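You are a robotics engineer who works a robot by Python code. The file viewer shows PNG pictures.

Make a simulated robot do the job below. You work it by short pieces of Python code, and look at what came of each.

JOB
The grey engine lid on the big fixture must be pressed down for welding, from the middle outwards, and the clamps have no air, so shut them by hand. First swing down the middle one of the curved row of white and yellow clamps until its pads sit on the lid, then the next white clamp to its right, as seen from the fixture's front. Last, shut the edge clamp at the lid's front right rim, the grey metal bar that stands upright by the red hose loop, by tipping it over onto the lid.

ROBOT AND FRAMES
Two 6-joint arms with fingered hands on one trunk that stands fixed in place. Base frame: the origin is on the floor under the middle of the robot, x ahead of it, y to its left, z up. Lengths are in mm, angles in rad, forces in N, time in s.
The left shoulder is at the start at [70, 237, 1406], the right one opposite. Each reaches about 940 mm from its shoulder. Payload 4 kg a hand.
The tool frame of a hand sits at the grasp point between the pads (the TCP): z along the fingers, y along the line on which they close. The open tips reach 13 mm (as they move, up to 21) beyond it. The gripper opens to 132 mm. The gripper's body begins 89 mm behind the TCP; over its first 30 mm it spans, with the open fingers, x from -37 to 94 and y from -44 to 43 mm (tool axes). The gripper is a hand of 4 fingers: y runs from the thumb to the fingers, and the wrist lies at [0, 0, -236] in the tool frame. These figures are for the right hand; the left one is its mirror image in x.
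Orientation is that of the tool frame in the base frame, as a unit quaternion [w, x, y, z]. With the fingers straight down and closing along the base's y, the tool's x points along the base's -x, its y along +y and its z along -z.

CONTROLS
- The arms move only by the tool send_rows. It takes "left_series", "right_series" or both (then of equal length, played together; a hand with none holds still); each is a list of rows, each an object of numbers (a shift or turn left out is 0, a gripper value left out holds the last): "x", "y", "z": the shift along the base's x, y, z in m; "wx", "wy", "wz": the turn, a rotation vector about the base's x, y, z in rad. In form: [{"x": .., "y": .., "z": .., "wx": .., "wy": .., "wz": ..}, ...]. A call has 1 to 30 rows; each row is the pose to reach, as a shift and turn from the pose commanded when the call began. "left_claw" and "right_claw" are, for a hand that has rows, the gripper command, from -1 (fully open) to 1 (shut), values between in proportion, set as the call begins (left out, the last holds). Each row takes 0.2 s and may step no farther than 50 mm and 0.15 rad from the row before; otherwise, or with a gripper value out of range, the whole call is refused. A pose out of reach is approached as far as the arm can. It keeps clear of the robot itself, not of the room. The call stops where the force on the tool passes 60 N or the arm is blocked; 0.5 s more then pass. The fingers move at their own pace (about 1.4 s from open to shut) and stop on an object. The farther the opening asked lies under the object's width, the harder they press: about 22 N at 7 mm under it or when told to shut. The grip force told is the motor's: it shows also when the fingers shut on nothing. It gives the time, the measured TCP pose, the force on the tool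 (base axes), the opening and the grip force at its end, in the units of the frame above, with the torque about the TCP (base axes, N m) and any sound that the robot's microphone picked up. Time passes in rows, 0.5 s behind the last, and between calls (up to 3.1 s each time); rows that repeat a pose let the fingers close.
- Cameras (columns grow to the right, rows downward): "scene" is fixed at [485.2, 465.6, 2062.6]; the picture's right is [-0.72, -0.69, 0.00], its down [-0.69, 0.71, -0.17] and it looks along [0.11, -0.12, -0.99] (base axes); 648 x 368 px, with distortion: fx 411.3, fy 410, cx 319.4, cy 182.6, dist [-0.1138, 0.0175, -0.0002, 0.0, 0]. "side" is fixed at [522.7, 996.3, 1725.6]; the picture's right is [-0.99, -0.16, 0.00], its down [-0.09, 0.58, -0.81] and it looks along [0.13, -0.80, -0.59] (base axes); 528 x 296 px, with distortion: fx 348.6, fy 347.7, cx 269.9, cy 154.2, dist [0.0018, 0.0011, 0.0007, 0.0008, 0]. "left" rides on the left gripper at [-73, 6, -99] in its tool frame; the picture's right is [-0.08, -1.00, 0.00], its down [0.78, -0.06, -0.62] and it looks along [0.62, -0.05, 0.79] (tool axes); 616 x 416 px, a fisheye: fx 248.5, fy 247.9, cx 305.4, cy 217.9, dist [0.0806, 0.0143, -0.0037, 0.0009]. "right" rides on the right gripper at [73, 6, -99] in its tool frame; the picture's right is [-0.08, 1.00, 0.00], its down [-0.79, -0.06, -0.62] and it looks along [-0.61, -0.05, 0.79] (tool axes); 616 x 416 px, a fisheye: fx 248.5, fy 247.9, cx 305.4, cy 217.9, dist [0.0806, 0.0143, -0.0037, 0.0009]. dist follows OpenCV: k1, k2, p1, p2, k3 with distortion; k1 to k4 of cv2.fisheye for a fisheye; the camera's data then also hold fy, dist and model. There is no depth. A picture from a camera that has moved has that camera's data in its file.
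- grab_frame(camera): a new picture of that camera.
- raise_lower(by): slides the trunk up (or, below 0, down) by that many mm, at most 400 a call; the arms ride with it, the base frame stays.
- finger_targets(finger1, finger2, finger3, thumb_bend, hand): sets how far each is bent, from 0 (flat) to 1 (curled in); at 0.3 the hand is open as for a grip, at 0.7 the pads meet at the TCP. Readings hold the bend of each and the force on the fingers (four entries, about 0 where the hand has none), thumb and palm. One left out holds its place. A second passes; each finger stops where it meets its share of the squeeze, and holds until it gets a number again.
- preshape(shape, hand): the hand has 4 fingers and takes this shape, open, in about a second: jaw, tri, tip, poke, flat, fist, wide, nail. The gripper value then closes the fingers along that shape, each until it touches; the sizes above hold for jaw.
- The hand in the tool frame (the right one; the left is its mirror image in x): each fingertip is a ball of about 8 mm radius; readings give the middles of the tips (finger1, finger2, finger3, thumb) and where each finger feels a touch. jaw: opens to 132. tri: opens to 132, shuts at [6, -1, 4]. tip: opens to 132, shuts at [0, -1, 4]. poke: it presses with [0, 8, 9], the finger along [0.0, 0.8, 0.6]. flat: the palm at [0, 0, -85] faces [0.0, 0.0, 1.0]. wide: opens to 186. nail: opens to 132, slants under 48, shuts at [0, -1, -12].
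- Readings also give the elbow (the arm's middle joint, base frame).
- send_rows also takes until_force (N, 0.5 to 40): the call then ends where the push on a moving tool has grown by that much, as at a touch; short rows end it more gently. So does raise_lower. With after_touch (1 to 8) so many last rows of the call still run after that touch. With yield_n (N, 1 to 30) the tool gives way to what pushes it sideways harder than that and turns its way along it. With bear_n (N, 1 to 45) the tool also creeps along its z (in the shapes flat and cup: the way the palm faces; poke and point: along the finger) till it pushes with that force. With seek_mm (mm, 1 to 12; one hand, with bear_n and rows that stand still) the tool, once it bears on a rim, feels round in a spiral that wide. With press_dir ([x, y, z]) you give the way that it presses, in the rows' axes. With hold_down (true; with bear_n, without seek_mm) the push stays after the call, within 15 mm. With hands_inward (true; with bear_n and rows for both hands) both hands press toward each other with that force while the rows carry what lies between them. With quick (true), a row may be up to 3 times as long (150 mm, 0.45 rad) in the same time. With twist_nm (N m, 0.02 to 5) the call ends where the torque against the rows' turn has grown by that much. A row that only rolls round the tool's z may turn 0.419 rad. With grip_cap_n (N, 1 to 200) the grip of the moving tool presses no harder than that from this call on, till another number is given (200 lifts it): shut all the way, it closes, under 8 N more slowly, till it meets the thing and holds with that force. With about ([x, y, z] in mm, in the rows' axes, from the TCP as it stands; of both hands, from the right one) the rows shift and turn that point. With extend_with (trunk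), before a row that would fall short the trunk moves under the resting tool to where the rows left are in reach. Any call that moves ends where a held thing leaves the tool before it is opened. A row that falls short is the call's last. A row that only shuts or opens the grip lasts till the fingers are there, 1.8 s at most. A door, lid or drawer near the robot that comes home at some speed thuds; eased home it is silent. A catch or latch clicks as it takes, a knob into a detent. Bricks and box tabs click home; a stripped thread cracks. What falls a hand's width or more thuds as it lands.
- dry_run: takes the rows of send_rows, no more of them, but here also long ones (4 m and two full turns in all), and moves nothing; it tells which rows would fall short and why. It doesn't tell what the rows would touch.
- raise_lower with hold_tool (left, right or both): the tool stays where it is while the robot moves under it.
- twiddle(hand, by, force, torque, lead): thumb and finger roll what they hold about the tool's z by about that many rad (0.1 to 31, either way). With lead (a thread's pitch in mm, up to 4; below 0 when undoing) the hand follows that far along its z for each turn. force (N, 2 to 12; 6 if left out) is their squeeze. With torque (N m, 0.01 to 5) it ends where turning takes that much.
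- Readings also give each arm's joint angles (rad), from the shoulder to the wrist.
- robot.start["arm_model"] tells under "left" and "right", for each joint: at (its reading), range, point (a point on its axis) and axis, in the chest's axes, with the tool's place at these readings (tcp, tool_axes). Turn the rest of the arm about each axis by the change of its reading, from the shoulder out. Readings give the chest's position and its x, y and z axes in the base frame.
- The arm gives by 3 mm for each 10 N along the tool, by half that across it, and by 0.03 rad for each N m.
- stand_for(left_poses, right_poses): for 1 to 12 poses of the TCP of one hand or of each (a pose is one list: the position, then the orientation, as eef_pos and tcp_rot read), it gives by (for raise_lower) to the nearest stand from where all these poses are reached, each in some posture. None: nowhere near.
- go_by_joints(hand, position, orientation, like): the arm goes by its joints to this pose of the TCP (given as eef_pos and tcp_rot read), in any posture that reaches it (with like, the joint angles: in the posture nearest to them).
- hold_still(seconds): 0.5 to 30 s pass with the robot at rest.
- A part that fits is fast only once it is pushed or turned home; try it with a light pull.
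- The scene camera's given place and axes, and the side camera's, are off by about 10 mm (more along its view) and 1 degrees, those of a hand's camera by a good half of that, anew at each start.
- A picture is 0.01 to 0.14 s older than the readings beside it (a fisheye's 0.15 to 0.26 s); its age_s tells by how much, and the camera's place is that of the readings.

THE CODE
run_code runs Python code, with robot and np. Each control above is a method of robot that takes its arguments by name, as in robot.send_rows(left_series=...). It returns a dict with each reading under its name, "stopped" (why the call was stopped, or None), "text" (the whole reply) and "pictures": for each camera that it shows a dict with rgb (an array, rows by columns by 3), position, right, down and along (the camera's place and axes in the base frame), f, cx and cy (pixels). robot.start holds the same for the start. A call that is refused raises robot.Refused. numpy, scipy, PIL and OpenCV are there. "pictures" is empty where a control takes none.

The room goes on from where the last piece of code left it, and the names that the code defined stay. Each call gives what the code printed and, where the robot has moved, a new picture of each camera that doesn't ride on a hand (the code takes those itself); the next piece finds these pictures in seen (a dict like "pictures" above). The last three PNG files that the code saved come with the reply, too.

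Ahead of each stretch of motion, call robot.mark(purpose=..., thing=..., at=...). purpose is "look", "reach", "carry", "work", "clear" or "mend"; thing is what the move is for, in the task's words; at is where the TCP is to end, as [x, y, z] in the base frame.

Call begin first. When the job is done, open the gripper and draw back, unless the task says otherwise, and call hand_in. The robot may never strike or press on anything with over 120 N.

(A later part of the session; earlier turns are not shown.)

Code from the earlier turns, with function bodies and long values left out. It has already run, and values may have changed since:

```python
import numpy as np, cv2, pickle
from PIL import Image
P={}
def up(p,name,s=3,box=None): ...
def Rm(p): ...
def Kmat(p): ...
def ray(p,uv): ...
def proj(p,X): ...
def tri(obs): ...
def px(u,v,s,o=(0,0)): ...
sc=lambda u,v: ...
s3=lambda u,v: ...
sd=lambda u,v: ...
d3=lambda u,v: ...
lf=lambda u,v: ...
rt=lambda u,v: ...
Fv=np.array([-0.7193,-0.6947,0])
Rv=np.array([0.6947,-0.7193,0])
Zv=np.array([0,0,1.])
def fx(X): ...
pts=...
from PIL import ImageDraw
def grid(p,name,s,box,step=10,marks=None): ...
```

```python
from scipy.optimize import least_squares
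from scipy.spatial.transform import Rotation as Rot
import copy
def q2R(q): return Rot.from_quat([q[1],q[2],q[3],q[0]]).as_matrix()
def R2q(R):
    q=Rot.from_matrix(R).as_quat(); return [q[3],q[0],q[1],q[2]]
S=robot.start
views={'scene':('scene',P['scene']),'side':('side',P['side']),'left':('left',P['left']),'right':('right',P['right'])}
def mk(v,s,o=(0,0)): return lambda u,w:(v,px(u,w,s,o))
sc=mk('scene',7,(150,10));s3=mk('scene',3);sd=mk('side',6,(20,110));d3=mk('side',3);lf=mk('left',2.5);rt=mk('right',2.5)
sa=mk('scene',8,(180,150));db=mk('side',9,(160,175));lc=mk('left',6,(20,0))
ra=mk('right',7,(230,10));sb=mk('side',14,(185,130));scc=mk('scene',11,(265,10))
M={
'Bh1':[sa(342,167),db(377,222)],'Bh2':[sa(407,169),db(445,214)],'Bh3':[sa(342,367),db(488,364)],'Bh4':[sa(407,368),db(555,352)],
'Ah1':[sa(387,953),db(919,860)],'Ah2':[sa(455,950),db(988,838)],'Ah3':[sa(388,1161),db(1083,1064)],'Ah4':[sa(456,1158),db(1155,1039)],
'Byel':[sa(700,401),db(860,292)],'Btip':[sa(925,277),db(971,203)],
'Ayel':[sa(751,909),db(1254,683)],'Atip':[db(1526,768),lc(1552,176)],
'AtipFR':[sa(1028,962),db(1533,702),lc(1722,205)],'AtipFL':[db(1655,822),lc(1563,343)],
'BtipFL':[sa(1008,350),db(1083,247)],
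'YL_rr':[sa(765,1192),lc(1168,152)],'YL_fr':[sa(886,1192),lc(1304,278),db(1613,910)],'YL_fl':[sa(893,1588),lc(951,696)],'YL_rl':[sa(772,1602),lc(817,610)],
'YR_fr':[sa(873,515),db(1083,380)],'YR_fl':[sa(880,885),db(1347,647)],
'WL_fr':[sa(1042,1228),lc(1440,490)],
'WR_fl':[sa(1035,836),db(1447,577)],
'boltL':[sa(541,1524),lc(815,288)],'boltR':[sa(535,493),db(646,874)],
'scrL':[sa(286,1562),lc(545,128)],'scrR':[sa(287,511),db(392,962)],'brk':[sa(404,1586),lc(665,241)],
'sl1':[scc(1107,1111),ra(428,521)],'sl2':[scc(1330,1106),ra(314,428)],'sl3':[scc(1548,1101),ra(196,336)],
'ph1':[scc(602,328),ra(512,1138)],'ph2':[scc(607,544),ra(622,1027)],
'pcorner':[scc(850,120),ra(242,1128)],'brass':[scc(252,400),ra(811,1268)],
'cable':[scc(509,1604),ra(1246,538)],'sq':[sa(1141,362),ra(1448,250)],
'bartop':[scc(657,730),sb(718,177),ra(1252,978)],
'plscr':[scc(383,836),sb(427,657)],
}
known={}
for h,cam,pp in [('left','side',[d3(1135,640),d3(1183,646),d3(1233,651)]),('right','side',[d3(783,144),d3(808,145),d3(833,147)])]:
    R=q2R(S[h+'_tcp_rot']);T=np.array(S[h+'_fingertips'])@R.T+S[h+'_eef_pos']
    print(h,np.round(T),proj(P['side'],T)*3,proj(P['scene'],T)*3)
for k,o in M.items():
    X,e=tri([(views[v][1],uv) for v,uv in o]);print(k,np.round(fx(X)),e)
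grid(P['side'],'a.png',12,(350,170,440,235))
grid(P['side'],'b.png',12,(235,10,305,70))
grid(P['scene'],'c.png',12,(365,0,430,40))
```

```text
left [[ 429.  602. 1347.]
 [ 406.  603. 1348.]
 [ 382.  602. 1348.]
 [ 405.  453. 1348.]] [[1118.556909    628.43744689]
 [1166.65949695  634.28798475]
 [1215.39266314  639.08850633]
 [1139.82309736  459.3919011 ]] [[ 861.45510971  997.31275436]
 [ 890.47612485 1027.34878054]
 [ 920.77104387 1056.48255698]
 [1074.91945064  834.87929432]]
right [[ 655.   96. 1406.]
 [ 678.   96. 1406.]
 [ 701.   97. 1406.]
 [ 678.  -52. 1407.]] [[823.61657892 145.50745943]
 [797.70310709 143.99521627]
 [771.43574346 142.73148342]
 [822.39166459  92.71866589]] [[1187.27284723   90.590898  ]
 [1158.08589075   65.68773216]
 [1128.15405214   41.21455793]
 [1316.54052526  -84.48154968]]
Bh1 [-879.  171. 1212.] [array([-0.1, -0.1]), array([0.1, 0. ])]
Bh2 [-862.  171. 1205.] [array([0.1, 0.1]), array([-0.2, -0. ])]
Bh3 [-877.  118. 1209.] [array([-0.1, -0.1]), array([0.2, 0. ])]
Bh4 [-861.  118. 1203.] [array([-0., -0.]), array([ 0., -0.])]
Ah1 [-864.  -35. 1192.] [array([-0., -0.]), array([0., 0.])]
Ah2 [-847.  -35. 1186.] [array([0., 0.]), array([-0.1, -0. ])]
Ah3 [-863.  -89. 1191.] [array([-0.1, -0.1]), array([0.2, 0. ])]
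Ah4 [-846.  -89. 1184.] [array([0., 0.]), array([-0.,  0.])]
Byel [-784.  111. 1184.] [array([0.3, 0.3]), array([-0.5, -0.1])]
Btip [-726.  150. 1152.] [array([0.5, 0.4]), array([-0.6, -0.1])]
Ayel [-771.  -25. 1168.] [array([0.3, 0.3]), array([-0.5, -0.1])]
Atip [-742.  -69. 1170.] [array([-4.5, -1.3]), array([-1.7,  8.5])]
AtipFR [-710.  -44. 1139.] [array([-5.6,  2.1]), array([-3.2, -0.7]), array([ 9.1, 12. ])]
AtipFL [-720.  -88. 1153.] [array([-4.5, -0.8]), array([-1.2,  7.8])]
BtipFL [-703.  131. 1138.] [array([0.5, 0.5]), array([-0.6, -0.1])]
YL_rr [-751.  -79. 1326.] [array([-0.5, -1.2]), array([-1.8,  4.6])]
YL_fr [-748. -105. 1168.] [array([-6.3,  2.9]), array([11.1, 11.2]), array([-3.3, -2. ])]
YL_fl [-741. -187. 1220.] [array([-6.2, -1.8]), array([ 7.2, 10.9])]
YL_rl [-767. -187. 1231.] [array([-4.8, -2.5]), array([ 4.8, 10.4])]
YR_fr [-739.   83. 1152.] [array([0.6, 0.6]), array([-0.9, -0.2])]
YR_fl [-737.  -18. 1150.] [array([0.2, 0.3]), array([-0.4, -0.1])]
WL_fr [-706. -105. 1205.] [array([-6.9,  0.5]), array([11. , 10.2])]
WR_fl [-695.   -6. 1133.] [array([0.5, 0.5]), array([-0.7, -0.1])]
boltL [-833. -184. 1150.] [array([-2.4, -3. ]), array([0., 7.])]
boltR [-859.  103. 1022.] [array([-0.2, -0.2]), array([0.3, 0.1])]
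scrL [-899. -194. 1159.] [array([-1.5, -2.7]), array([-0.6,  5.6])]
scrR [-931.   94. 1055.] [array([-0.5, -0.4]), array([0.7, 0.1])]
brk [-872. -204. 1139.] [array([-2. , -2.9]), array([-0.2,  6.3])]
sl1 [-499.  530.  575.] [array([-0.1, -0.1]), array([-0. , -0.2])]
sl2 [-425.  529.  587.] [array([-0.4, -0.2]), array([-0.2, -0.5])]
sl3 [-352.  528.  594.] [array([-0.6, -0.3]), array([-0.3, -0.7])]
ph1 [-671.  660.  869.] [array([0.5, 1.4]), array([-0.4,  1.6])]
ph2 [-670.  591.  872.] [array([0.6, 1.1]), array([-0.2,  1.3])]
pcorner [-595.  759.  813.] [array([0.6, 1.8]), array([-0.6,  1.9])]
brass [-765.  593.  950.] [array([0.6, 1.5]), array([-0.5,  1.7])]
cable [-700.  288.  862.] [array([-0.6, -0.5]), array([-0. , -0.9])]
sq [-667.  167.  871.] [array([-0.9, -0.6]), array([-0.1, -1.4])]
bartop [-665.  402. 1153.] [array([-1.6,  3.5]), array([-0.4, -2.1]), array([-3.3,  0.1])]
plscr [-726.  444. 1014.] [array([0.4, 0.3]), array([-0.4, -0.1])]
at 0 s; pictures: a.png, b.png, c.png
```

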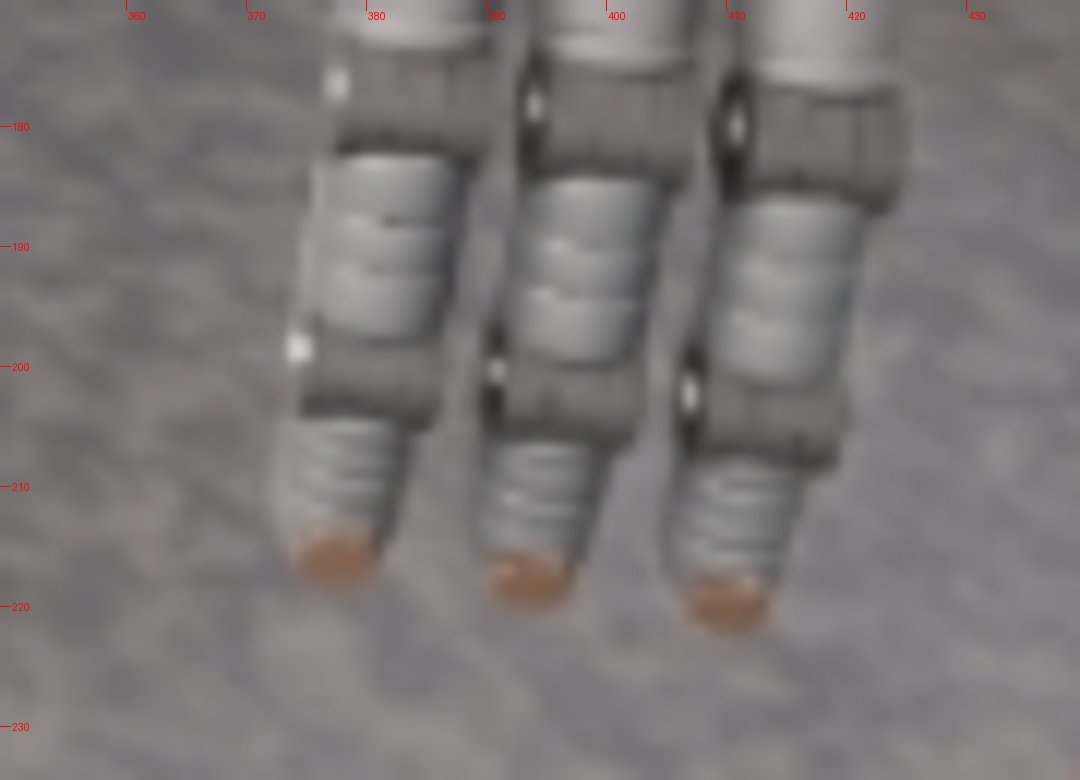

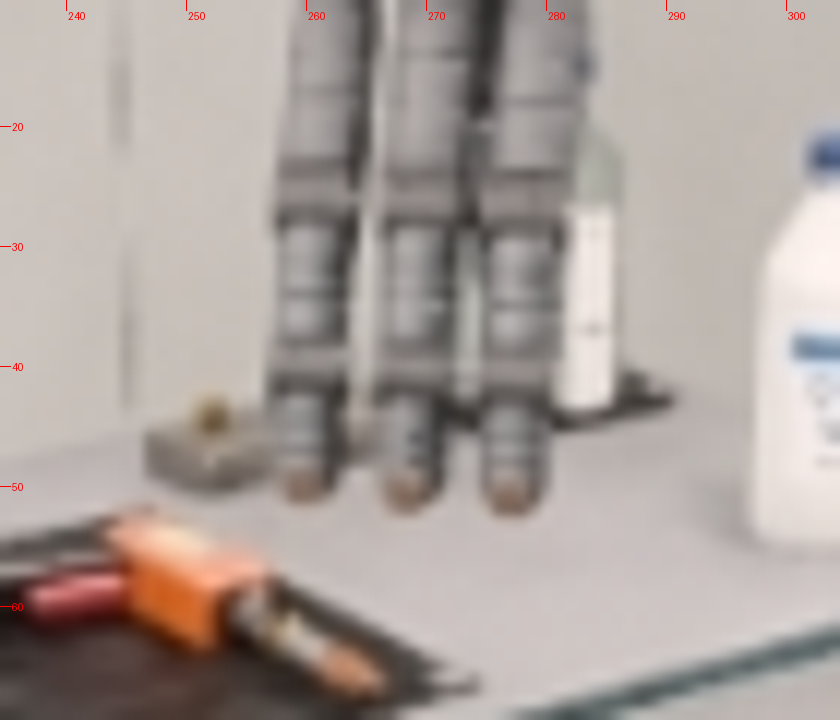

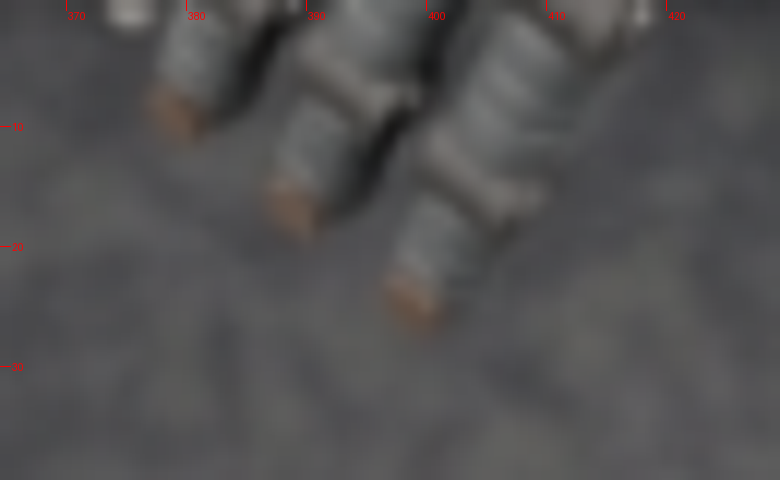

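```python
TL=np.array(S['left_fingertips'])@q2R(S['left_tcp_rot']).T+S['left_eef_pos']
TR=np.array(S['right_fingertips'])@q2R(S['right_tcp_rot']).T+S['right_eef_pos']
KN=[('side',(377.3,213.5),TL[0]),('side',(393.3,215.3),TL[1]),('side',(410,217.3),TL[2]),
('side',(276.9,48.7),TR[0]),('side',(268.3,48.3),TR[1]),('side',(259.8,47.8),TR[2]),
('scene',(400.3,22.8),TR[0]),('scene',(390.8,15.0),TR[1]),('scene',(380.8,7.0),TR[2])]
cams=['scene','side','left','right']
def corr(p,d):
    q=dict(p);R=Rm(p)
    q['position']=p['position']+R.T@d[:3]
    R2=Rot.from_rotvec(d[3:]).as_matrix()@R
    q['right'],q['down'],q['along']=R2
    return q
D={c:np.zeros(6) for c in cams}
def BA(M,KN,verbose=True):
    global D,X3
    keys=list(M)
    x0=np.concatenate([D[c] for c in cams]+[tri([(corr(views[v][1],D[views[v][0]]),uv) for v,uv in M[k]])[0] for k in keys])
    sig={'scene':[7,7,14]+[.012]*3,'side':[7,7,14]+[.012]*3,'left':[3.5,3.5,5]+[.007]*3,'right':[3.5,3.5,5]+[.007]*3}
    byv={v:[(i,uv) for i,k in enumerate(keys) for vv,uv in M[k] if vv==v] for v in views}
    def res(x):
        d={c:x[6*i:6*i+6] for i,c in enumerate(cams)};X=x[24:].reshape(-1,3);r=[]
        for c in cams: r.append(d[c]/sig[c])
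        for v,(c,p) in views.items():
            q=corr(p,d[c])
            if byv[v]:
                r.append(((proj(q,X[[i for i,_ in byv[v]]])-np.array([uv for _,uv in byv[v]]))/0.5).ravel())
            for vv,uv,T in KN:
                if vv==v: r.append((proj(q,T)[0]-uv)/1.0)
        return np.concatenate(r)
    s=least_squares(res,x0,loss='soft_l1',f_scale=2,x_scale='jac')
    D={c:s.x[6*i:6*i+6] for i,c in enumerate(cams)}
    X3={k:s.x[24+3*i:27+3*i] for i,k in enumerate(keys)}
    for c in cams: print(c,np.round(D[c][:3],1),np.round(np.degrees(D[c][3:]),2))
    if verbose:
        for k in keys: print(k,np.round(fx(X3[k])),[np.round(proj(V(v),X3[k])[0]-uv,1).tolist() for v,uv in M[k]])
        for vv,uv,T in KN: print(vv,np.round(proj(V(vv),T)[0]-uv,1))
def V(v): return corr(views[v][1],D[views[v][0]])
def T3(*o):
    X,e=tri([(V(v),uv) for v,uv in o]); return X,e
BA(M,KN)
```

```text
scene [-2.   6.8  1. ] [ 0.24  0.79 -0.78]
side [-2.8 -6.5  5.8] [0.22 0.23 0.1 ]
left [2.7 3.8 8.2] [ 0.6   0.04 -0.27]
right [ 0.2  2.5 -1. ] [ 0.14 -0.2   0.07]
Bh1 [-887.  159. 1231.] [[-0.0, -0.0], [0.0, 0.0]]
Bh2 [-871.  159. 1225.] [[0.1, 0.1], [-0.2, -0.1]]
Bh3 [-886.  107. 1230.] [[-0.0, -0.0], [0.0, 0.0]]
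Bh4 [-870.  107. 1224.] [[0.0, 0.0], [-0.0, -0.0]]
Ah1 [-874.  -43. 1218.] [[0.0, 0.0], [-0.0, -0.0]]
Ah2 [-858.  -42. 1212.] [[0.0, 0.0], [-0.0, -0.0]]
Ah3 [-874.  -94. 1219.] [[-0.1, -0.1], [0.1, 0.0]]
Ah4 [-857.  -94. 1212.] [[-0.1, -0.1], [0.1, 0.0]]
Byel [-797.  100. 1206.] [[0.1, 0.1], [-0.1, -0.0]]
Btip [-740.  137. 1175.] [[0.0, 0.0], [-0.0, -0.0]]
Ayel [-784.  -32. 1194.] [[-0.0, -0.0], [0.0, 0.0]]
Atip [-737.  -67. 1168.] [[-0.1, -0.0], [-0.0, 0.1]]
AtipFR [-715.  -48. 1154.] [[-0.5, -0.2], [0.2, 0.0], [0.1, 0.1]]
AtipFL [-715.  -85. 1153.] [[-0.2, -0.0], [-0.0, 0.1]]
BtipFL [-718.  119. 1162.] [[-0.0, -0.0], [0.0, 0.0]]
YL_rr [-782. -108. 1179.] [[0.2, 0.5], [0.1, -0.2]]
YL_fr [-751. -107. 1178.] [[-0.3, -0.1], [0.0, 0.2], [-0.0, -0.0]]
YL_fl [-750. -210. 1177.] [[-0.0, -0.0], [0.0, 0.0]]
YL_rl [-779. -213. 1182.] [[0.6, 0.2], [-0.1, -0.3]]
YR_fr [-753.   72. 1176.] [[0.3, 0.3], [-0.4, -0.1]]
YR_fl [-752.  -26. 1177.] [[-0.2, -0.2], [0.2, 0.0]]
WL_fr [-710. -119. 1159.] [[0.1, -0.0], [-0.0, -0.0]]
WR_fl [-712.  -14. 1161.] [[-0.0, -0.1], [0.1, 0.0]]
boltL [-865. -220. 1052.] [[0.0, 0.0], [-0.0, -0.0]]
boltR [-870.   91. 1053.] [[-0.1, -0.0], [0.1, 0.0]]
scrL [-935. -224. 1084.] [[-0.2, -0.3], [-0.0, 0.2]]
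scrR [-939.   83. 1085.] [[-0.0, -0.0], [0.0, 0.0]]
brk [-906. -238. 1054.] [[-0.0, -0.0], [0.0, 0.0]]
sl1 [-509.  545.  480.] [[0.0, 0.0], [0.0, 0.0]]
sl2 [-428.  546.  481.] [[-0.0, -0.0], [-0.0, -0.0]]
sl3 [-346.  549.  477.] [[0.1, 0.1], [0.1, 0.1]]
ph1 [-687.  672.  829.] [[-0.0, -0.1], [0.0, -0.1]]
ph2 [-686.  601.  830.] [[0.0, 0.0], [-0.0, 0.0]]
pcorner [-608.  781.  761.] [[-0.0, -0.0], [0.0, -0.0]]
brass [-781.  599.  925.] [[0.1, 0.2], [-0.1, 0.2]]
cable [-718.  283.  828.] [[-0.3, -0.2], [-0.0, -0.3]]
sq [-684.  157.  840.] [[-0.0, -0.0], [-0.0, -0.0]]
bartop [-673.  399. 1153.] [[0.1, 0.1], [0.1, 0.1], [0.0, 0.1]]
plscr [-739.  424. 1037.] [[-0.1, -0.0], [0.1, 0.0]]
side [-0.  -0.2]
side [0.2 0.1]
side [ 0.  -0.2]
side [0.3 0.1]
side [0.2 0. ]
side [-0.1  0.1]
scene [0.3 0.2]
scene [-0.1 -0.2]
scene [-0.2 -0.2]
at 0 s; pictures: none, as the robot has not moved
```

```python
def bs(f): return f[0]*Fv+f[1]*Rv+f[2]*Zv
def onR(o,r):
    p=V(o[0]);d=ray(p,o[1]);t=(r-p['position']@Rv)/(d@Rv);return np.round(fx(p['position']+t*d))
def onZ(o,z):
    p=V(o[0]);d=ray(p,o[1]);t=(z-p['position'][2])/d[2];return np.round(fx(p['position']+t*d))
def show(n,*o):
    X,e=T3(*o);print(n,np.round(fx(X)),[x.tolist() for x in e]);return X
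show('Bbox rr',sa(153,197),db(140,473));show('Bbox rl',sa(153,397),db(257,640))
show('Barm end',sa(255,462),db(392,662))
show('Bplate rl',sa(285,465),db(478,455));show('Bplate rr',sa(275,85),db(272,167))
show('Bplate fl',sa(597,462),db(783,385))
show('Aplate rr',sa(325,860),db(780,797))
show('Aplate fr',sa(640,856),db(1105,707))
show('Aplate fl',sa(672,1240),lc(1003,87))
show('Awhite fl',sa(783,1183),lc(1210,140),db(1498,945))
show('Ayel fr',sa(790,850),db(1290,672))
show('Ayel fl',sa(792,962),db(1333,712))
show('Lshaft',sa(311,1700),lc(315,312))
show('Larm end',sa(252,1662),lc(255,225))
print('Bshaft',[onR(db(287,380),r) for r in (165,170,175)])
print('Ashaft',[onR(db(803,1027),r) for r in (-35,-30,-25)])
for nm,o in [('near arm',db(402,692)),('',db(524,664)),('',db(575,482)),('',db(445,490))]: print(nm,onR(o,84))
for o in [db(257,640),db(297,865),db(528,735),db(415,560)]: print('box',onR(o,106))
for o in [lc(510,506),lc(561,492)]: print('Lholes',onR(o,-243))
for o in [lc(414,698),lc(462,678)]: print('Lholes',onR(o,-295))
print('Ltip',onR(lc(808,480),-269),onR(lc(793,440),-236))
grid(P['right'],'a.png',7,(440,0,616,290))
```

```text
Bbox rr [-951.  160. 1187.] [[-0.0, -0.0], [-0.0, -0.0]]
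Bbox rl [-949.  105. 1185.] [[0.4, 0.3], [-0.5, -0.1]]
Barm end [-924.   89. 1176.] [[-0.2, -0.2], [0.3, 0.1]]
Bplate rl [-900.   82. 1233.] [[-0.3, -0.2], [0.4, 0.1]]
Bplate rr [-903.  179. 1241.] [[0.1, 0.0], [-0.1, -0.0]]
Bplate fl [-825.   85. 1205.] [[-0.4, -0.4], [0.6, 0.1]]
Aplate rr [-890.  -19. 1223.] [[-0.1, -0.1], [0.1, 0.0]]
Aplate fr [-813.  -19. 1194.] [[0.1, 0.1], [-0.2, -0.0]]
Aplate fl [-806. -117. 1190.] [[-0.1, -0.3], [-0.2, 0.6]]
Awhite fl [-778. -102. 1182.] [[-0.1, -0.8], [-1.0, 0.7], [0.4, 0.2]]
Ayel fr [-772.  -22. 1180.] [[1.8, 1.9], [-2.8, -0.7]]
Ayel fl [-774.  -46. 1192.] [[-0.1, -0.1], [0.1, 0.0]]
Lshaft [-901. -239. 1181.] [[0.3, 0.3], [-0.1, -0.8]]
Larm end [-914. -227. 1192.] [[0.3, 0.3], [-0.1, -0.8]]
Bshaft [array([-913.,  165., 1190.]), array([-911.,  170., 1185.]), array([-910.,  175., 1180.])]
Ashaft [array([-897.,  -35., 1174.]), array([-894.,  -30., 1165.]), array([-892.,  -25., 1157.])]
near arm [-925.   84. 1172.]
 [-897.   84. 1160.]
 [-879.   84. 1209.]
 [-909.   84. 1226.]
box [-948.  106. 1182.]
box [-950.  106. 1104.]
box [-890.  106. 1106.]
box [-910.  106. 1183.]
Lholes [-843. -243. 1180.]
Lholes [-843. -243. 1165.]
Lholes [-843. -295. 1181.]
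Lholes [-842. -295. 1166.]
Ltip [-841. -269. 1038.] [-833. -236. 1092.]
at 0 s; pictures: none, as the robot has not moved
```

```python
show('bar top',scc(657,730),sb(718,177),ra(1252,978))
show('brk near end top',scc(503,1018),sb(638,768),ra(1215,865))
show('brk far end top',scc(500,915),sb(580,700),ra(1147,937))
show('brk front near',scc(910,965),sb(1003,522),ra(1018,652))
show('brk front far',scc(905,868),sb(935,463),ra(942,718))
show('joint near',scc(755,980),sb(868,603))
show('plate rear',scc(347,785),sb(375,600),ra(1178,1070))
show('pad',scc(565,730),sb(650,215))
show('gold',scc(283,720),sb(250,735),ra(1072,1117))
for o in [sb(675,840),sb(1028,630),sb(850,570),sb(890,555),sb(655,310),sb(632,265),sb(630,205),sb(760,190)]: print(onR(o,388),onR(o,398))
# lid rim: scene polyline against right camera polyline
rimS=[sc(640,125),sc(745,300),sc(815,430),sc(860,590),sc(920,740),sc(965,920),sc(995,1150),sc(1015,1400)]
rimR=[ra(1170,1465),ra(1250,1305),ra(1350,1160),ra(1385,1070),ra(1440,900),ra(1500,778),ra(1640,610),ra(1815,410)]
pr=np.array([o[1] for o in rimR])
def dpl(p,pl):
    b=1e9
    for a,c in zip(pl[:-1],pl[1:]):
        t=np.clip((p-a)@(c-a)/((c-a)@(c-a)),0,1);b=min(b,np.linalg.norm(a+t*(c-a)-p))
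    return b
for o in rimS:
    zs=np.arange(850,1100,2);e=[dpl(proj(V('right'),bs(onZ(o,z)))[0],pr) for z in zs];i=np.argmin(e);print(onZ(o,zs[i]),round(e[i],1))
grid(P['right'],'a.png',7,(440,0,616,290))
```

```text
bar top [-673.  399. 1153.] [[0.1, 0.0], [0.0, 0.1], [0.1, 0.2]]
brk near end top [-712.  383. 1022.] [[-0.4, -0.0], [-0.3, -0.3], [-0.1, -0.9]]
brk far end top [-713.  410. 1023.] [[-0.5, -0.5], [-0.7, -0.4], [0.1, -2.1]]
brk front near [-614.  386. 1044.] [[-0.2, 0.2], [-0.1, -0.2], [-0.2, -0.3]]
brk front far [-614.  412. 1043.] [[-0.1, -0.4], [0.2, 0.1], [0.2, -0.1]]
joint near [-650.  386. 1037.] [[0.0, 0.1], [-0.1, -0.0]]
plate rear [-745.  433. 1049.] [[0.5, -0.2], [0.2, 0.4], [0.4, 0.8]]
pad [-691.  398. 1152.] [[0.6, 0.5], [-0.6, -0.2]]
gold [-766.  473.  993.] [[0.5, 0.4], [-0.5, -0.1], [0.0, 0.1]]
[-701.  388.  990.] [-696.  398.  980.]
[-607.  388. 1007.] [-600.  398.  997.]
[-653.  388. 1046.] [-647.  398. 1036.]
[-642.  388. 1045.] [-636.  398. 1036.]
[-695.  388. 1135.] [-690.  398. 1127.]
[-700.  388. 1148.] [-695.  398. 1140.]
[-699.  388. 1163.] [-694.  398. 1155.]
[-669.  388. 1155.] [-663.  398. 1147.]
[-894.  584. 1064.] 25.1
[-853.  512. 1058.] 0.2
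[-826.  460. 1054.] 0.2
[-810.  401. 1040.] 0.1
[-789.  349. 1016.] 0.1
[-774.  285.  990.] 0.2
[-763.  196.  982.] 0.0
[-759.  104.  946.] 9.1
at 0 s; pictures: none, as the robot has not moved
```

```python
def ori(tilt,yaw=0):
    t=np.radians(tilt)
    z=-Fv*np.sin(t)-Zv*np.cos(t); y=-Fv*np.cos(t)+Zv*np.sin(t); x=np.cross(y,z)
    R=np.c_[x,y,z]; u,_,vt=np.linalg.svd(R); R=u@vt
    return Rot.from_rotvec([0,0,np.radians(yaw)]).as_matrix()@R
TIP=np.array([0,8,5.])
def tip_pose(ball,tilt,yaw=0):
    R=ori(tilt,yaw); return bs(ball)-R@TIP,R
def arcball(c,r,u,n,ang):
    a=np.radians(ang)   # ang: plate's pitch below level
    U=np.array([np.cos(a),-np.sin(a)]);N=np.array([np.sin(a),np.cos(a)])
    p=np.array(c)+u*U+n*N; return np.array([p[0],r,p[1]])
def un(c,p,ang):
    a=np.radians(ang);d=np.array(p)-c
    return d@[np.cos(a),-np.sin(a)],d@[np.sin(a),np.cos(a)]
def rows_from(cur,poses):
    out=[]
    for p,R in poses:
        d=(p-cur[0])/1000;w=Rot.from_matrix(R@cur[1].T).as_rotvec()
        out.append(dict(x=float(d[0]),y=float(d[1]),z=float(d[2]),wx=float(w[0]),wy=float(w[1]),wz=float(w[2])))
    return out
cA=np.array([-889,1164.]);cB=np.array([-901,1176.])
print(un(cA,(-766,1179),20),un(cB,(-797,1206),20))
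uA,nA=un(cA,(-766,1179),20);uB,nB=un(cB,(-797,1206),20)
cur=(np.array(S['left_eef_pos']),q2R(S['left_tcp_rot']))
seq=[tip_pose(arcball(cA,-145,uA,nA+8+20,20),10)]+[tip_pose(arcball(cA,-145,uA,nA+8,a),10+(a-20)*62/70) for a in (20,40,60,80,92)]
seq+=[tip_pose((-740,-145,1110),60),tip_pose((-700,-60,1240),35),tip_pose(arcball(cB,103,uB,nB+8+25,20),10)]
seq+=[tip_pose(arcball(cB,103,uB,nB+8,a),10+(a-20)*62/70) for a in (20,40,60,80,92)]
seq+=[tip_pose((-740,103,1130),65),tip_pose((-620,250,1150),65,-15),tip_pose((-630,399,1140),65,-20),tip_pose((-740,399,1135),50,-20),tip_pose((-810,399,1070),35,-20)]
for p,R in seq: print(np.round(p),np.round(fx(p)))
r=robot.dry_run(left_series=rows_from(cur,seq));print(r['text'])
print(robot.stand_for(left_poses=[list(p)+R2q(R) for p,R in seq[-4:]])['text'])
```

```text
(np.float64(110.45189020678171), np.float64(56.16386694084588)) (np.float64(87.46742826196441), np.float64(63.7608735294468))
[ 437.  624. 1209.] [-748. -145. 1209.]
[ 442.  628. 1190.] [-755. -145. 1190.]
[ 441.  628. 1143.] [-754. -145. 1143.]
[ 452.  639. 1098.] [-769. -145. 1098.]
[ 474.  659. 1061.] [-799. -145. 1061.]
[ 490.  675. 1045.] [-822. -145. 1045.]
[ 426.  613. 1106.] [-732. -145. 1106.]
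[ 455.  523. 1240.] [-691.  -60. 1240.]
[ 630.  466. 1241.] [-777.  103. 1241.]
[ 637.  472. 1217.] [-786.  103. 1217.]
[ 632.  467. 1175.] [-778.  103. 1175.]
[ 637.  472. 1134.] [-786.  103. 1134.]
[ 652.  487. 1097.] [-807.  103. 1097.]
[ 665.  499. 1080.] [-825.  103. 1080.]
[ 598.  434. 1125.] [-732.  103. 1125.]
[ 613.  247. 1145.] [-612.  248. 1145.]
[ 723.  147. 1135.] [-623.  396. 1135.]
[ 801.  223. 1132.] [-732.  396. 1132.]
[ 851.  272. 1070.] [-801.  396. 1070.]
left hand would fall short: row 1, 2, 3, 4, 5, 6, 7, 8, 9, 10, 11, 12, 13, 14, 15, 16, 17, 18, 19 (row 1: joint 5 at its end (1 is at the shoulder); short by 135.0 mm and 0.628 rad; another posture of the arm reaches the last pose; with extend_with the robot looks for a place from which the rows are in reach)
left fingertips at the last pose, as now bent (base frame): [[918.0, 277.0, 1108.0], [908.0, 298.0, 1108.0], [899.0, 319.0, 1108.0], [796.0, 248.0, 1023.0]]
by: None
at 0 s; pictures: scene, side
```

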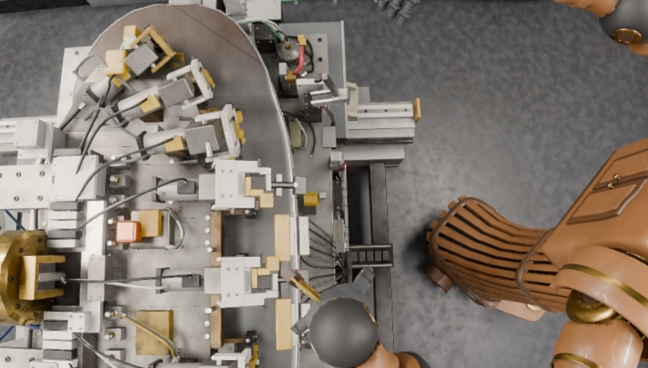

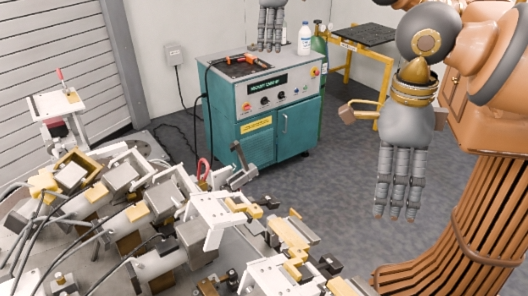

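```python
AM=S['arm_model']
CH0=np.array(S['chest position'])
def FK(h,q,chest=CH0,all=False):
    m=AM[h];R=np.eye(3);t=np.zeros(3);pts=[];axs=[]
    for i in range(7):
        a=np.array(m['axis'][i]);p=np.array(m['point'][i])
        pts.append(R@p+t+chest);axs.append(R@a)
        if np.linalg.norm(a)<.5: continue
        Ri=cv2.Rodrigues(a/np.linalg.norm(a)*(q[i]-m['at'][i]))[0]
        t=R@(p-Ri@p)+t;R=R@Ri
    T=R@np.array(m['tcp'])+t+chest;Rt=R@np.array(m['tool_axes']).T
    return (T,Rt,pts,axs) if all else (T,Rt)
IDX=[0,1,3,4,5,6]
def IK(h,p,Rt,q0,chest=CH0,it=60):
    q=np.array(q0,float);rg=np.array(AM[h]['range'])
    for _ in range(it):
        T,R,pts,axs=FK(h,q,chest,True)
        e=np.r_[p-T,300*cv2.Rodrigues(Rt@R.T)[0].ravel()]
        if np.linalg.norm(e)<.2: break
        J=np.array([np.r_[np.cross(axs[i],T-pts[i]),300*axs[i]] for i in IDX]).T
        dq=np.linalg.solve(J.T@J+100*np.eye(6),J.T@e);dq*=min(1,.3/np.abs(dq).max())
        q[IDX]+=dq;q=np.clip(q,rg[:,0],rg[:,1])
    return q,np.linalg.norm(e)
def follow(h,seq,q0,dz=0,pr=True):
    q=np.array(q0);out=[]
    for p,R in seq:
        q,e=IK(h,p,R,q,CH0+[0,0,dz]);out.append((q.copy(),e))
        if pr: print(np.round(fx(p)),np.round(q[IDX],2),round(e,1),'elbow',np.round(fx(FK(h,q,CH0+[0,0,dz],True)[2][3])))
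    return out
for dz in (0,50,-150):
    print('dz',dz);follow('left',seq,S['left_joint angles'],dz)
```

```text
dz 0
[-748. -145. 1209.] [ 0.05  1.65  1.75 -1.6   1.52 -2.19] 52.5 elbow [-485. -357. 1437.]
[-755. -145. 1190.] [ 0.02  1.62  1.73 -1.64  1.5  -2.22] 48.2 elbow [-486. -357. 1423.]
[-754. -145. 1143.] [ 0.06  1.28  1.88 -2.2   1.6  -2.09] 76.8 elbow [-481. -342. 1306.]
[-769. -145. 1098.] [-0.66  1.82  2.06 -2.55  0.91 -1.28] 115.5 elbow [-513. -317. 1455.]
[-799. -145. 1061.] [-0.76  1.61  2.01 -2.86  1.   -1.04] 158.3 elbow [-488. -356. 1395.]
[-822. -145. 1045.] [-1.15  1.97  1.91 -2.86  1.33 -0.43] 190.5 elbow [-545. -262. 1434.]
[-732. -145. 1106.] [-0.71  1.54  2.24 -2.86  1.34 -1.13] 126.0 elbow [-477. -367. 1378.]
[-691.  -60. 1240.] [ 0.03  1.7   2.27 -1.99  1.48 -1.63] 46.8 elbow [-483. -356. 1454.]
[-777.  103. 1241.] [-0.69  2.57  1.43 -0.57  0.88 -2.36] 45.5 elbow [-506. -112. 1617.]
[-786.  103. 1217.] [-0.75  2.57  1.4  -0.56  0.84 -2.38] 44.6 elbow [-515. -104. 1605.]
[-778.  103. 1175.] [-0.73  2.57  1.72 -1.32  0.52 -1.62] 47.5 elbow [-511. -107. 1609.]
[-786.  103. 1134.] [-0.87  2.57  1.86 -2.24  0.66 -0.65] 79.1 elbow [-531.  -88. 1576.]
[-807.  103. 1097.] [-1.12  2.57  1.83 -2.55  1.02 -0.24] 140.5 elbow [-555.  -65. 1510.]
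[-825.  103. 1080.] [-1.15  2.57  1.72 -2.62  1.21 -0.11] 163.3 elbow [-557.  -62. 1499.]
[-732.  103. 1125.] [-1.06  2.57  2.11 -2.45  1.18 -0.02] 217.3 elbow [-550.  -69. 1526.]
[-612.  248. 1145.] [-1.04  2.57  2.14 -1.07  0.31  0.67] 893.5 elbow [-548.  -71. 1532.]
[-623.  396. 1135.] [-1.08  2.57  1.85 -0.63  0.53 -0.17] 893.2 elbow [-552.  -67. 1519.]
[-732.  396. 1132.] [-1.1   2.57  1.88 -2.07  0.54  0.21] 610.8 elbow [-553.  -66. 1515.]
[-801.  396. 1070.] [-1.15  2.57  1.34 -1.51  0.23 -1.12] 406.2 elbow [-557.  -62. 1499.]
dz 50
[-748. -145. 1209.] [-0.16  1.71  1.76 -1.59  1.3  -2.16] 53.3 elbow [-490. -349. 1501.]
[-755. -145. 1190.] [-0.19  1.69  1.73 -1.61  1.27 -2.19] 47.3 elbow [-490. -350. 1491.]
[-754. -145. 1143.] [-0.34  1.62  1.95 -2.03  1.1  -1.87] 97.3 elbow [-489. -354. 1461.]
[-769. -145. 1098.] [-0.66  1.63  1.99 -2.7   0.9  -1.36] 84.1 elbow [-491. -352. 1453.]
[-799. -145. 1061.] [-0.61  1.26  1.93 -2.86  1.02 -1.29] 180.4 elbow [-426. -392. 1349.]
[-822. -145. 1045.] [-0.47  0.98  1.9  -2.86  1.   -1.42] 291.0 elbow [-377. -379. 1264.]
[-732. -145. 1106.] [-0.95  1.78  2.19 -2.86  1.19 -0.79] 169.6 elbow [-516. -318. 1474.]
[-691.  -60. 1240.] [ 0.02  1.38  2.28 -2.23  1.66 -1.74] 49.7 elbow [-484. -352. 1390.]
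[-777.  103. 1241.] [ 0.85  0.48  1.44 -2.85  2.01 -2.53] 60.2 elbow [-517.  -61. 1269.]
[-786.  103. 1217.] [ 0.82  0.48  1.41 -2.85  2.01 -2.54] 35.1 elbow [-513.  -65. 1261.]
[-778.  103. 1175.] [ 0.55  0.46  1.7  -2.86  1.88 -2.48] 56.0 elbow [-465. -101. 1198.]
[-786.  103. 1134.] [ 0.32  0.4   1.86 -2.86  1.58 -2.43] 157.9 elbow [-408. -129. 1152.]
[-807.  103. 1097.] [ 0.16  0.32  1.9  -2.86  1.27 -2.34] 272.7 elbow [-356. -144. 1125.]
[-825.  103. 1080.] [ 0.11  0.28  1.87 -2.86  1.08 -2.24] 343.3 elbow [-334. -144. 1117.]
[-732.  103. 1125.] [ 0.01  0.21  2.22 -2.86  1.39 -2.44] 320.4 elbow [-292. -150. 1105.]
[-612.  248. 1145.] [-0.05 -0.4   2.33 -2.86  1.1  -3.  ] 340.1 elbow [-128.  -11. 1125.]
[-623.  396. 1135.] [ 0.21 -0.4   1.93 -2.86  0.99 -2.95] 333.7 elbow [-189.   48. 1139.]
[-732.  396. 1132.] [ 0.6  -0.18  1.55 -2.86  1.33 -2.78] 298.2 elbow [-331.   82. 1182.]
[-801.  396. 1070.] [ 0.95 -0.03  0.78 -2.86  1.18 -2.67] 207.7 elbow [-431.  100. 1272.]
dz -150
[-748. -145. 1209.] [ 0.27  1.82  1.63 -1.44  1.7  -2.34] 0.0 elbow [-462. -366. 1348.]
[-755. -145. 1190.] [ 0.27  1.76  1.63 -1.5   1.71 -2.34] 0.0 elbow [-469. -366. 1329.]
[-754. -145. 1143.] [ 0.2   1.74  1.95 -1.73  1.51 -2.  ] 82.1 elbow [-474. -362. 1320.]
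[-769. -145. 1098.] [-0.03  1.72  2.17 -2.06  1.37 -1.71] 141.6 elbow [-485. -353. 1307.]
[-799. -145. 1061.] [-0.4   1.72  2.2  -2.69  1.18 -1.37] 155.5 elbow [-497. -342. 1292.]
[-822. -145. 1045.] [-0.49  1.59  2.11 -2.85  1.22 -1.27] 185.7 elbow [-486. -358. 1247.]
[-732. -145. 1106.] [-0.15  1.65  2.41 -2.41  1.66 -1.39] 148.3 elbow [-489. -354. 1280.]
[-691.  -60. 1240.] [ 0.69  1.34  2.15 -2.03  2.01 -2.04] 31.2 elbow [-513. -319. 1212.]
[-777.  103. 1241.] [ 1.36  0.4   1.26 -2.86  2.01 -2.66] 192.7 elbow [-549.    6. 1217.]
[-786.  103. 1217.] [ 1.3   0.42  1.26 -2.86  2.01 -2.66] 170.2 elbow [-5.500e+02 -1.000e+00  1.199e+03]
[-778.  103. 1175.] [ 0.99  0.43  1.68 -2.86  2.01 -2.62] 129.9 elbow [-528.  -28. 1104.]
[-786.  103. 1134.] [ 0.71  0.44  1.93 -2.86  1.99 -2.61] 133.9 elbow [-490.  -69. 1030.]
[-807.  103. 1097.] [ 0.45  0.43  2.07 -2.86  1.66 -2.54] 213.3 elbow [-442. -111.  976.]
[-825.  103. 1080.] [ 0.33  0.42  2.09 -2.86  1.44 -2.48] 269.0 elbow [-414. -131.  956.]
[-732.  103. 1125.] [ 0.39  0.3   2.37 -2.86  1.83 -2.69] 271.7 elbow [-402.  -87.  950.]
[-612.  248. 1145.] [ 0.48 -0.4   2.51 -2.86  2.   -3.  ] 382.0 elbow [-248.  105.  978.]
[-623.  396. 1135.] [ 0.55 -0.4   2.15 -2.86  1.62 -3.  ] 347.3 elbow [-261.  117.  990.]
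[-732.  396. 1132.] [ 0.88 -0.2   1.68 -2.86  1.71 -2.93] 305.4 elbow [-374.  132. 1056.]
[-801.  396. 1070.] [ 1.12 -0.03  1.03 -2.86  1.59 -2.78] 205.4 elbow [-450.  120. 1129.]
at 0 s; pictures: none, as the robot has not moved
```

```python
rng=np.random.default_rng(0)
def wristIK(h,W,q0,chest):
    q=np.array(q0,float);rg=np.array(AM[h]['range']);I=[0,1,3]
    for _ in range(60):
        T,R,pts,axs=FK(h,q,chest,True);e=W-pts[5]
        if np.linalg.norm(e)<.3:break
        J=np.array([np.cross(axs[i],pts[5]-pts[i]) for i in I]).T
        dq=np.linalg.solve(J.T@J+30*np.eye(3),J.T@e);dq*=min(1,.3/np.abs(dq).max());q[I]+=dq;q=np.clip(q,rg[:,0],rg[:,1])
    sv=np.linalg.svd(np.array([np.cross(axs[i],pts[5]-pts[i]) for i in I]))[1][-1]
    return q,np.linalg.norm(e),axs[4],sv
def feas(h,ball,tilt,yaw,dz,seed):
    p,R=tip_pose(ball,tilt,yaw);W=p-236.4*R[:,2]
    q,e,ax,sv=wristIK(h,W,seed,CH0+[0,0,dz])
    if e>1: return '   .   '
    ang=np.arccos(-ax@R[:,2])
    return '%3d/%.1f'%(sv,ang) if ang<1.98 else '   w   '
T,R,pts,axs=FK('left',S['left_joint angles'],CH0,True);print(np.linalg.norm(T-pts[5]),np.arccos(-axs[4]@R[:,2]))
seeds={'out':[0.2,1.9,0,1.7,-1.2,1.7,-1.3],'down':[0.8,0.5,0,1.5,-1.2,1.7,-1.3]}
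for sn,seed in seeds.items():
  for dz in (0,):
    for nm,ball in [('A20',arcball(cA,20,uA,nA+8,20)),('A55',arcball(cA,20,uA,nA+8,55)),('A90',arcball(cA,20,uA,nA+8,90)),('B20',arcball(cB,103,uB,nB+8,20)),('B55',arcball(cB,103,uB,nB+8,55)),('B90',arcball(cB,103,uB,nB+8,90)),('E0',(-650,399,1138)),('E1',(-740,399,1135)),('E2',(-810,399,1075))]:
        print(sn,dz,nm,'yaw -40,-20,0,20,40')
        for tilt in (10,30,50,70):
            print('  ',tilt,[feas('left',ball,tilt,yaw,dz,seed) for yaw in (-40,-20,0,20,40)])
```

```text
236.40004230339514 1.7490084760561297
out 0 A20 yaw -40,-20,0,20,40
   10 ['151/0.8', '157/0.8', '166/0.8', '173/0.9', '175/0.9']
   30 [' 28/1.2', ' 92/0.8', '142/0.8', '181/0.8', '   .   ']
   50 ['   .   ', '   .   ', '119/1.7', '   .   ', '   .   ']
   70 ['   .   ', '   .   ', '129/1.4', '   .   ', '   .   ']
out 0 A55 yaw -40,-20,0,20,40
   10 ['154/0.6', '160/0.6', '167/0.7', '172/0.7', '173/0.8']
   30 [' 78/1.2', '114/1.5', '155/0.6', '187/0.7', '   .   ']
   50 ['   .   ', ' 69/0.8', '148/1.5', '   .   ', '   .   ']
   70 ['   .   ', ' 93/0.9', '169/1.3', '   .   ', '   .   ']
out 0 A90 yaw -40,-20,0,20,40
   10 ['147/0.6', '152/0.6', '154/0.6', '153/0.6', '   .   ']
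   30 ['136/1.3', '153/0.3', '172/0.4', '   .   ', '   .   ']
   50 ['102/0.3', '137/0.6', '179/1.3', '   .   ', '   .   ']
   70 ['   .   ', '154/0.7', '193/1.0', '   .   ', '   .   ']
out 0 B20 yaw -40,-20,0,20,40
   10 ['   .   ', '   .   ', '   .   ', '   .   ', '   .   ']
   30 ['164/0.4', '182/0.5', '   .   ', '   .   ', '   .   ']
   50 ['106/0.4', '153/0.6', '   .   ', '   .   ', '   .   ']
   70 [' 67/0.6', '140/1.1', '   .   ', '   .   ', '   .   ']
out 0 B55 yaw -40,-20,0,20,40
   10 ['   .   ', '   .   ', '   .   ', '   .   ', '   .   ']
   30 ['165/0.3', '183/0.4', '   .   ', '   .   ', '   .   ']
   50 ['123/1.1', '165/0.7', '   .   ', '   .   ', '   .   ']
   70 ['113/0.6', '165/1.0', '   .   ', '   .   ', '   .   ']
out 0 B90 yaw -40,-20,0,20,40
   10 ['   .   ', '   .   ', '   .   ', '   .   ', '   .   ']
   30 ['168/0.1', '180/0.2', '   .   ', '   .   ', '   .   ']
   50 ['156/1.0', '182/0.6', '   .   ', '   .   ', '   .   ']
   70 ['157/0.9', '188/0.8', '   .   ', '   .   ', '   .   ']
out 0 E0 yaw -40,-20,0,20,40
   10 ['   .   ', '   .   ', '   .   ', '   .   ', '   .   ']
   30 ['   .   ', '   .   ', '   .   ', '   .   ', '   .   ']
   50 ['   .   ', '   .   ', '   .   ', '   .   ', '   .   ']
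   70 ['   .   ', '   .   ', '   .   ', '   .   ', '   .   ']
out 0 E1 yaw -40,-20,0,20,40
   10 ['   .   ', '   .   ', '   .   ', '   .   ', '   .   ']
   30 ['   .   ', '   .   ', '   .   ', '   .   ', '   .   ']
   50 ['   .   ', '   .   ', '   .   ', '   .   ', '   .   ']
   70 ['   .   ', '   .   ', '   .   ', '   .   ', '   .   ']
out 0 E2 yaw -40,-20,0,20,40
   10 ['   .   ', '   .   ', '   .   ', '   .   ', '   .   ']
   30 ['   .   ', '   .   ', '   .   ', '   .   ', '   .   ']
   50 ['   .   ', '   .   ', '   .   ', '   .   ', '   .   ']
   70 ['   .   ', '   .   ', '   .   ', '   .   ', '   .   ']
down 0 A20 yaw -40,-20,0,20,40
   10 ['   w   ', '   w   ', '   w   ', '   w   ', '   w   ']
   30 [' 28/1.2', ' 91/1.6', '142/1.9', '   w   ', '   w   ']
   50 ['   .   ', '   .   ', '120/1.7', '189/1.9', '   w   ']
   70 ['   .   ', '   .   ', '129/1.4', '205/1.6', '218/1.7']
down 0 A55 yaw -40,-20,0,20,40
   10 ['154/1.9', '160/1.9', '   w   ', '   w   ', '   w   ']
   30 [' 78/1.2', '114/1.5', '155/1.8', '187/1.9', '   w   ']
   50 ['   .   ', ' 69/1.1', '148/1.5', '201/1.7', '207/1.9']
   70 ['   .   ', ' 94/0.9', '169/1.2', '217/1.4', '204/1.6']
down 0 A90 yaw -40,-20,0,20,40
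   10 ['147/1.7', '152/1.8', '154/1.8', '153/1.9', '147/1.9']
   30 ['136/1.3', '153/1.4', '173/1.6', '180/1.7', '170/1.8']
   50 ['102/0.6', '138/1.0', '179/1.3', '196/1.5', '178/1.7']
   70 ['119/0.2', '154/0.7', '193/1.0', '198/1.3', '169/1.5']
down 0 B20 yaw -40,-20,0,20,40
   10 ['   w   ', '   w   ', '   w   ', '   w   ', '   w   ']
   30 ['164/1.8', '182/1.9', '   w   ', '   w   ', '   w   ']
   50 ['106/1.2', '153/1.5', '202/1.7', '215/1.8', '190/1.9']
   70 [' 67/0.6', '140/1.1', '205/1.4', '221/1.5', '188/1.7']
down 0 B55 yaw -40,-20,0,20,40
   10 ['   w   ', '   w   ', '   w   ', '   w   ', '   w   ']
   30 ['165/1.6', '183/1.8', '197/1.9', '196/2.0', '   w   ']
   50 ['123/1.1', '165/1.4', '207/1.6', '212/1.7', '185/1.8']
   70 ['113/0.6', '165/1.0', '216/1.2', '214/1.4', '178/1.6']
down 0 B90 yaw -40,-20,0,20,40
   10 ['145/1.8', '149/1.9', '148/1.9', '142/1.9', '131/1.9']
   30 ['168/1.5', '180/1.6', '185/1.7', '176/1.8', '153/1.8']
   50 ['156/1.0', '183/1.2', '201/1.4', '192/1.5', '158/1.7']
   70 ['157/0.5', '188/0.8', '207/1.1', '190/1.3', '144/1.5']
down 0 E0 yaw -40,-20,0,20,40
   10 ['139/1.9', '133/1.9', '121/1.9', '103/1.9', ' 78/1.9']
   30 ['189/1.7', '177/1.7', '155/1.7', '119/1.8', ' 51/1.8']
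   50 ['210/1.3', '192/1.3', '   .   ', '   .   ', '   .   ']
   70 ['213/0.8', '   .   ', '   .   ', '   .   ', '   .   ']
down 0 E1 yaw -40,-20,0,20,40
   10 [' 59/1.6', ' 47/1.6', '   .   ', '   .   ', '   .   ']
   30 ['151/1.6', '140/1.6', '110/1.6', ' 39/1.5', '   .   ']
   50 ['187/1.2', '172/1.3', '137/1.3', ' 57/1.5', '   .   ']
   70 ['196/0.8', '178/0.8', '137/1.1', ' 17/1.4', '   .   ']
down 0 E2 yaw -40,-20,0,20,40
   10 ['   .   ', '   .   ', '   .   ', '   .   ', '   .   ']
   30 [' 88/1.2', ' 71/1.2', '   .   ', '   .   ', '   .   ']
   50 ['141/1.0', '127/1.0', ' 73/1.1', '   .   ', '   .   ']
   70 ['151/0.5', '134/0.7', ' 70/0.9', '   .   ', '   .   ']
at 0 s; pictures: none, as the robot has not moved
```

```python
from scipy.spatial.transform import Slerp
from scipy.interpolate import CubicSpline
THB=np.array([0,-10,4.])
def contact_pose(surf,N,tilt,yaw,gap=0):
    # surf: point on the surface (fixture frame), N its normal; the leading ball touches, TCP is over surf
    R=ori(tilt,yaw);Nb=bs(N)
    balls=np.array([[23,8,5],[0,8,5],[-23,8,5],[0,-10,4.]])@R.T
    h=-(balls[[1,3]]@Nb).min()+8
    mid=R@np.array([0,-1,4.5]);mid=mid-(mid@Nb)*Nb
    return bs(surf)-mid+Nb*(h+gap),R
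def Nof(a): a=np.radians(a);return np.array([np.sin(a),0,np.cos(a)])
uA,nA=un(cA,(-784,1194),20);print(uA,nA)
def poseA(a,gap=0): return contact_pose(arcball(cA,-33,uA,nA,a),Nof(a),40+(a-20)*28/70,8,gap)
def poseB(a,gap=0): return contact_pose(arcball(cB,100,uB,nB,a),Nof(a),42+(a-20)*26/70,-8,gap)
def lin(p0,p1,n):
    sl=Slerp([0,1],Rot.from_matrix([p0[1],p1[1]]))
    return [(p0[0]+(p1[0]-p0[0])*s,sl(s).as_matrix()) for s in np.linspace(0,1,n+1)[1:]]
seq=lin(cur,poseA(20,25),6)+[poseA(a) for a in (20,40,60,80,92)]
seq+=[tip_pose((-720,-20,1130),62,5),tip_pose((-700,40,1230),50,-5),poseB(20,25)]+[poseB(a) for a in (20,40,60,80,92)]
seq+=[tip_pose((-740,120,1120),65,-10),tip_pose((-620,300,1150),65,-30),tip_pose((-630,399,1140),65,-30),tip_pose((-740,399,1135),55,-30),tip_pose((-810,399,1070),42,-30)]
o=follow('left',seq,S['left_joint angles'])
r=robot.dry_run(left_series=rows_from(cur,seq));print(r['text'])
```

```text
88.40712088275032 64.10289367277247
[-677.  -88. 1333.] [ 0.17  1.93  1.87 -1.3   1.62 -1.41] 0.0 elbow [-456. -356. 1534.]
[-696.  -77. 1312.] [ 0.09  1.97  1.91 -1.4   1.5  -1.45] 0.0 elbow [-459. -346. 1546.]
[-714.  -66. 1292.] [ 0.01  2.    1.96 -1.53  1.38 -1.47] 0.0 elbow [-464. -335. 1554.]
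[-733.  -55. 1272.] [-0.08  2.02  2.   -1.68  1.27 -1.47] 0.0 elbow [-471. -323. 1559.]
[-751.  -44. 1252.] [-0.18  2.05  2.03 -1.85  1.17 -1.44] 0.0 elbow [-480. -309. 1562.]
[-770.  -33. 1232.] [-0.29  2.07  2.04 -2.04  1.09 -1.38] 0.1 elbow [-490. -292. 1562.]
[-778.  -33. 1208.] [-0.37  2.1   2.01 -2.08  1.02 -1.33] 0.0 elbow [-499. -279. 1562.]
[-772.  -33. 1167.] [-0.55  2.13  2.09 -2.4   1.06 -1.  ] 0.0 elbow [-517. -253. 1551.]
[-778.  -33. 1127.] [-0.79  2.26  2.06 -2.63  1.12 -0.65] 0.0 elbow [-540. -192. 1544.]
[-796.  -32. 1093.] [-1.03  2.41  1.96 -2.75  1.2  -0.38] 0.0 elbow [-558. -124. 1516.]
[-812.  -32. 1076.] [-1.15  2.48  1.87 -2.77  1.25 -0.26] 3.3 elbow [-563.  -92. 1492.]
[-712.  -19. 1125.] [-0.89  2.38  2.26 -2.75  1.37 -0.4 ] 0.0 elbow [-546. -146. 1545.]
[-691.   39. 1227.] [-0.41  2.35  2.34 -2.39  1.04 -0.9 ] 0.0 elbow [-485. -215. 1624.]
[-782.  100. 1244.] [-0.54  2.57  1.91 -1.91  0.58 -1.27] 13.7 elbow [-482. -135. 1647.]
[-791.  100. 1220.] [-0.61  2.57  1.88 -1.98  0.57 -1.2 ] 12.3 elbow [-493. -124. 1634.]
[-784.  100. 1179.] [-0.73  2.57  1.95 -2.42  0.7  -0.74] 20.5 elbow [-512. -106. 1609.]
[-791.  100. 1140.] [-0.9   2.57  1.94 -2.67  0.87 -0.45] 40.5 elbow [-534.  -85. 1569.]
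[-809.   99. 1106.] [-1.08  2.57  1.86 -2.8   1.02 -0.28] 68.3 elbow [-552.  -68. 1521.]
[-825.   99. 1089.] [-1.15  2.57  1.78 -2.84  1.09 -0.21] 79.9 elbow [-557.  -62. 1499.]
[-732.  119. 1115.] [-1.06  2.57  2.09 -2.73  1.21 -0.12] 148.0 elbow [-550.  -69. 1526.]
[-613.  296. 1145.] [ 0.13 -0.35  2.08 -0.47 -1.04  0.04] 0.0 elbow [-182.   18. 1076.]
[-623.  395. 1135.] [ 0.3  -0.4   1.75 -0.65 -0.92  0.18] 22.4 elbow [-210.   69. 1100.]
[-732.  395. 1131.] [ 0.6  -0.14  1.46 -0.36 -1.13  0.25] 0.0 elbow [-345.   72. 1131.]
[-802.  394. 1068.] [ 0.84 -0.    0.98 -0.18 -1.11  0.27] 0.0 elbow [-422.   79. 1190.]
left hand would fall short: row 14, 15, 16, 17, 18, 19, 20, 21, 22, 23, 24 (row 14: joint 2 at its end (1 is at the shoulder); short by 13.0 mm and 0.017 rad; another posture of the arm reaches the last pose; with extend_with the robot looks for a place from which the rows are in reach)
left fingertips at the last pose, as now bent (base frame): [[912.0, 266.0, 1115.0], [907.0, 288.0, 1115.0], [901.0, 310.0, 1115.0], [798.0, 261.0, 1015.0]]
at 0 s; pictures: scene, side
```

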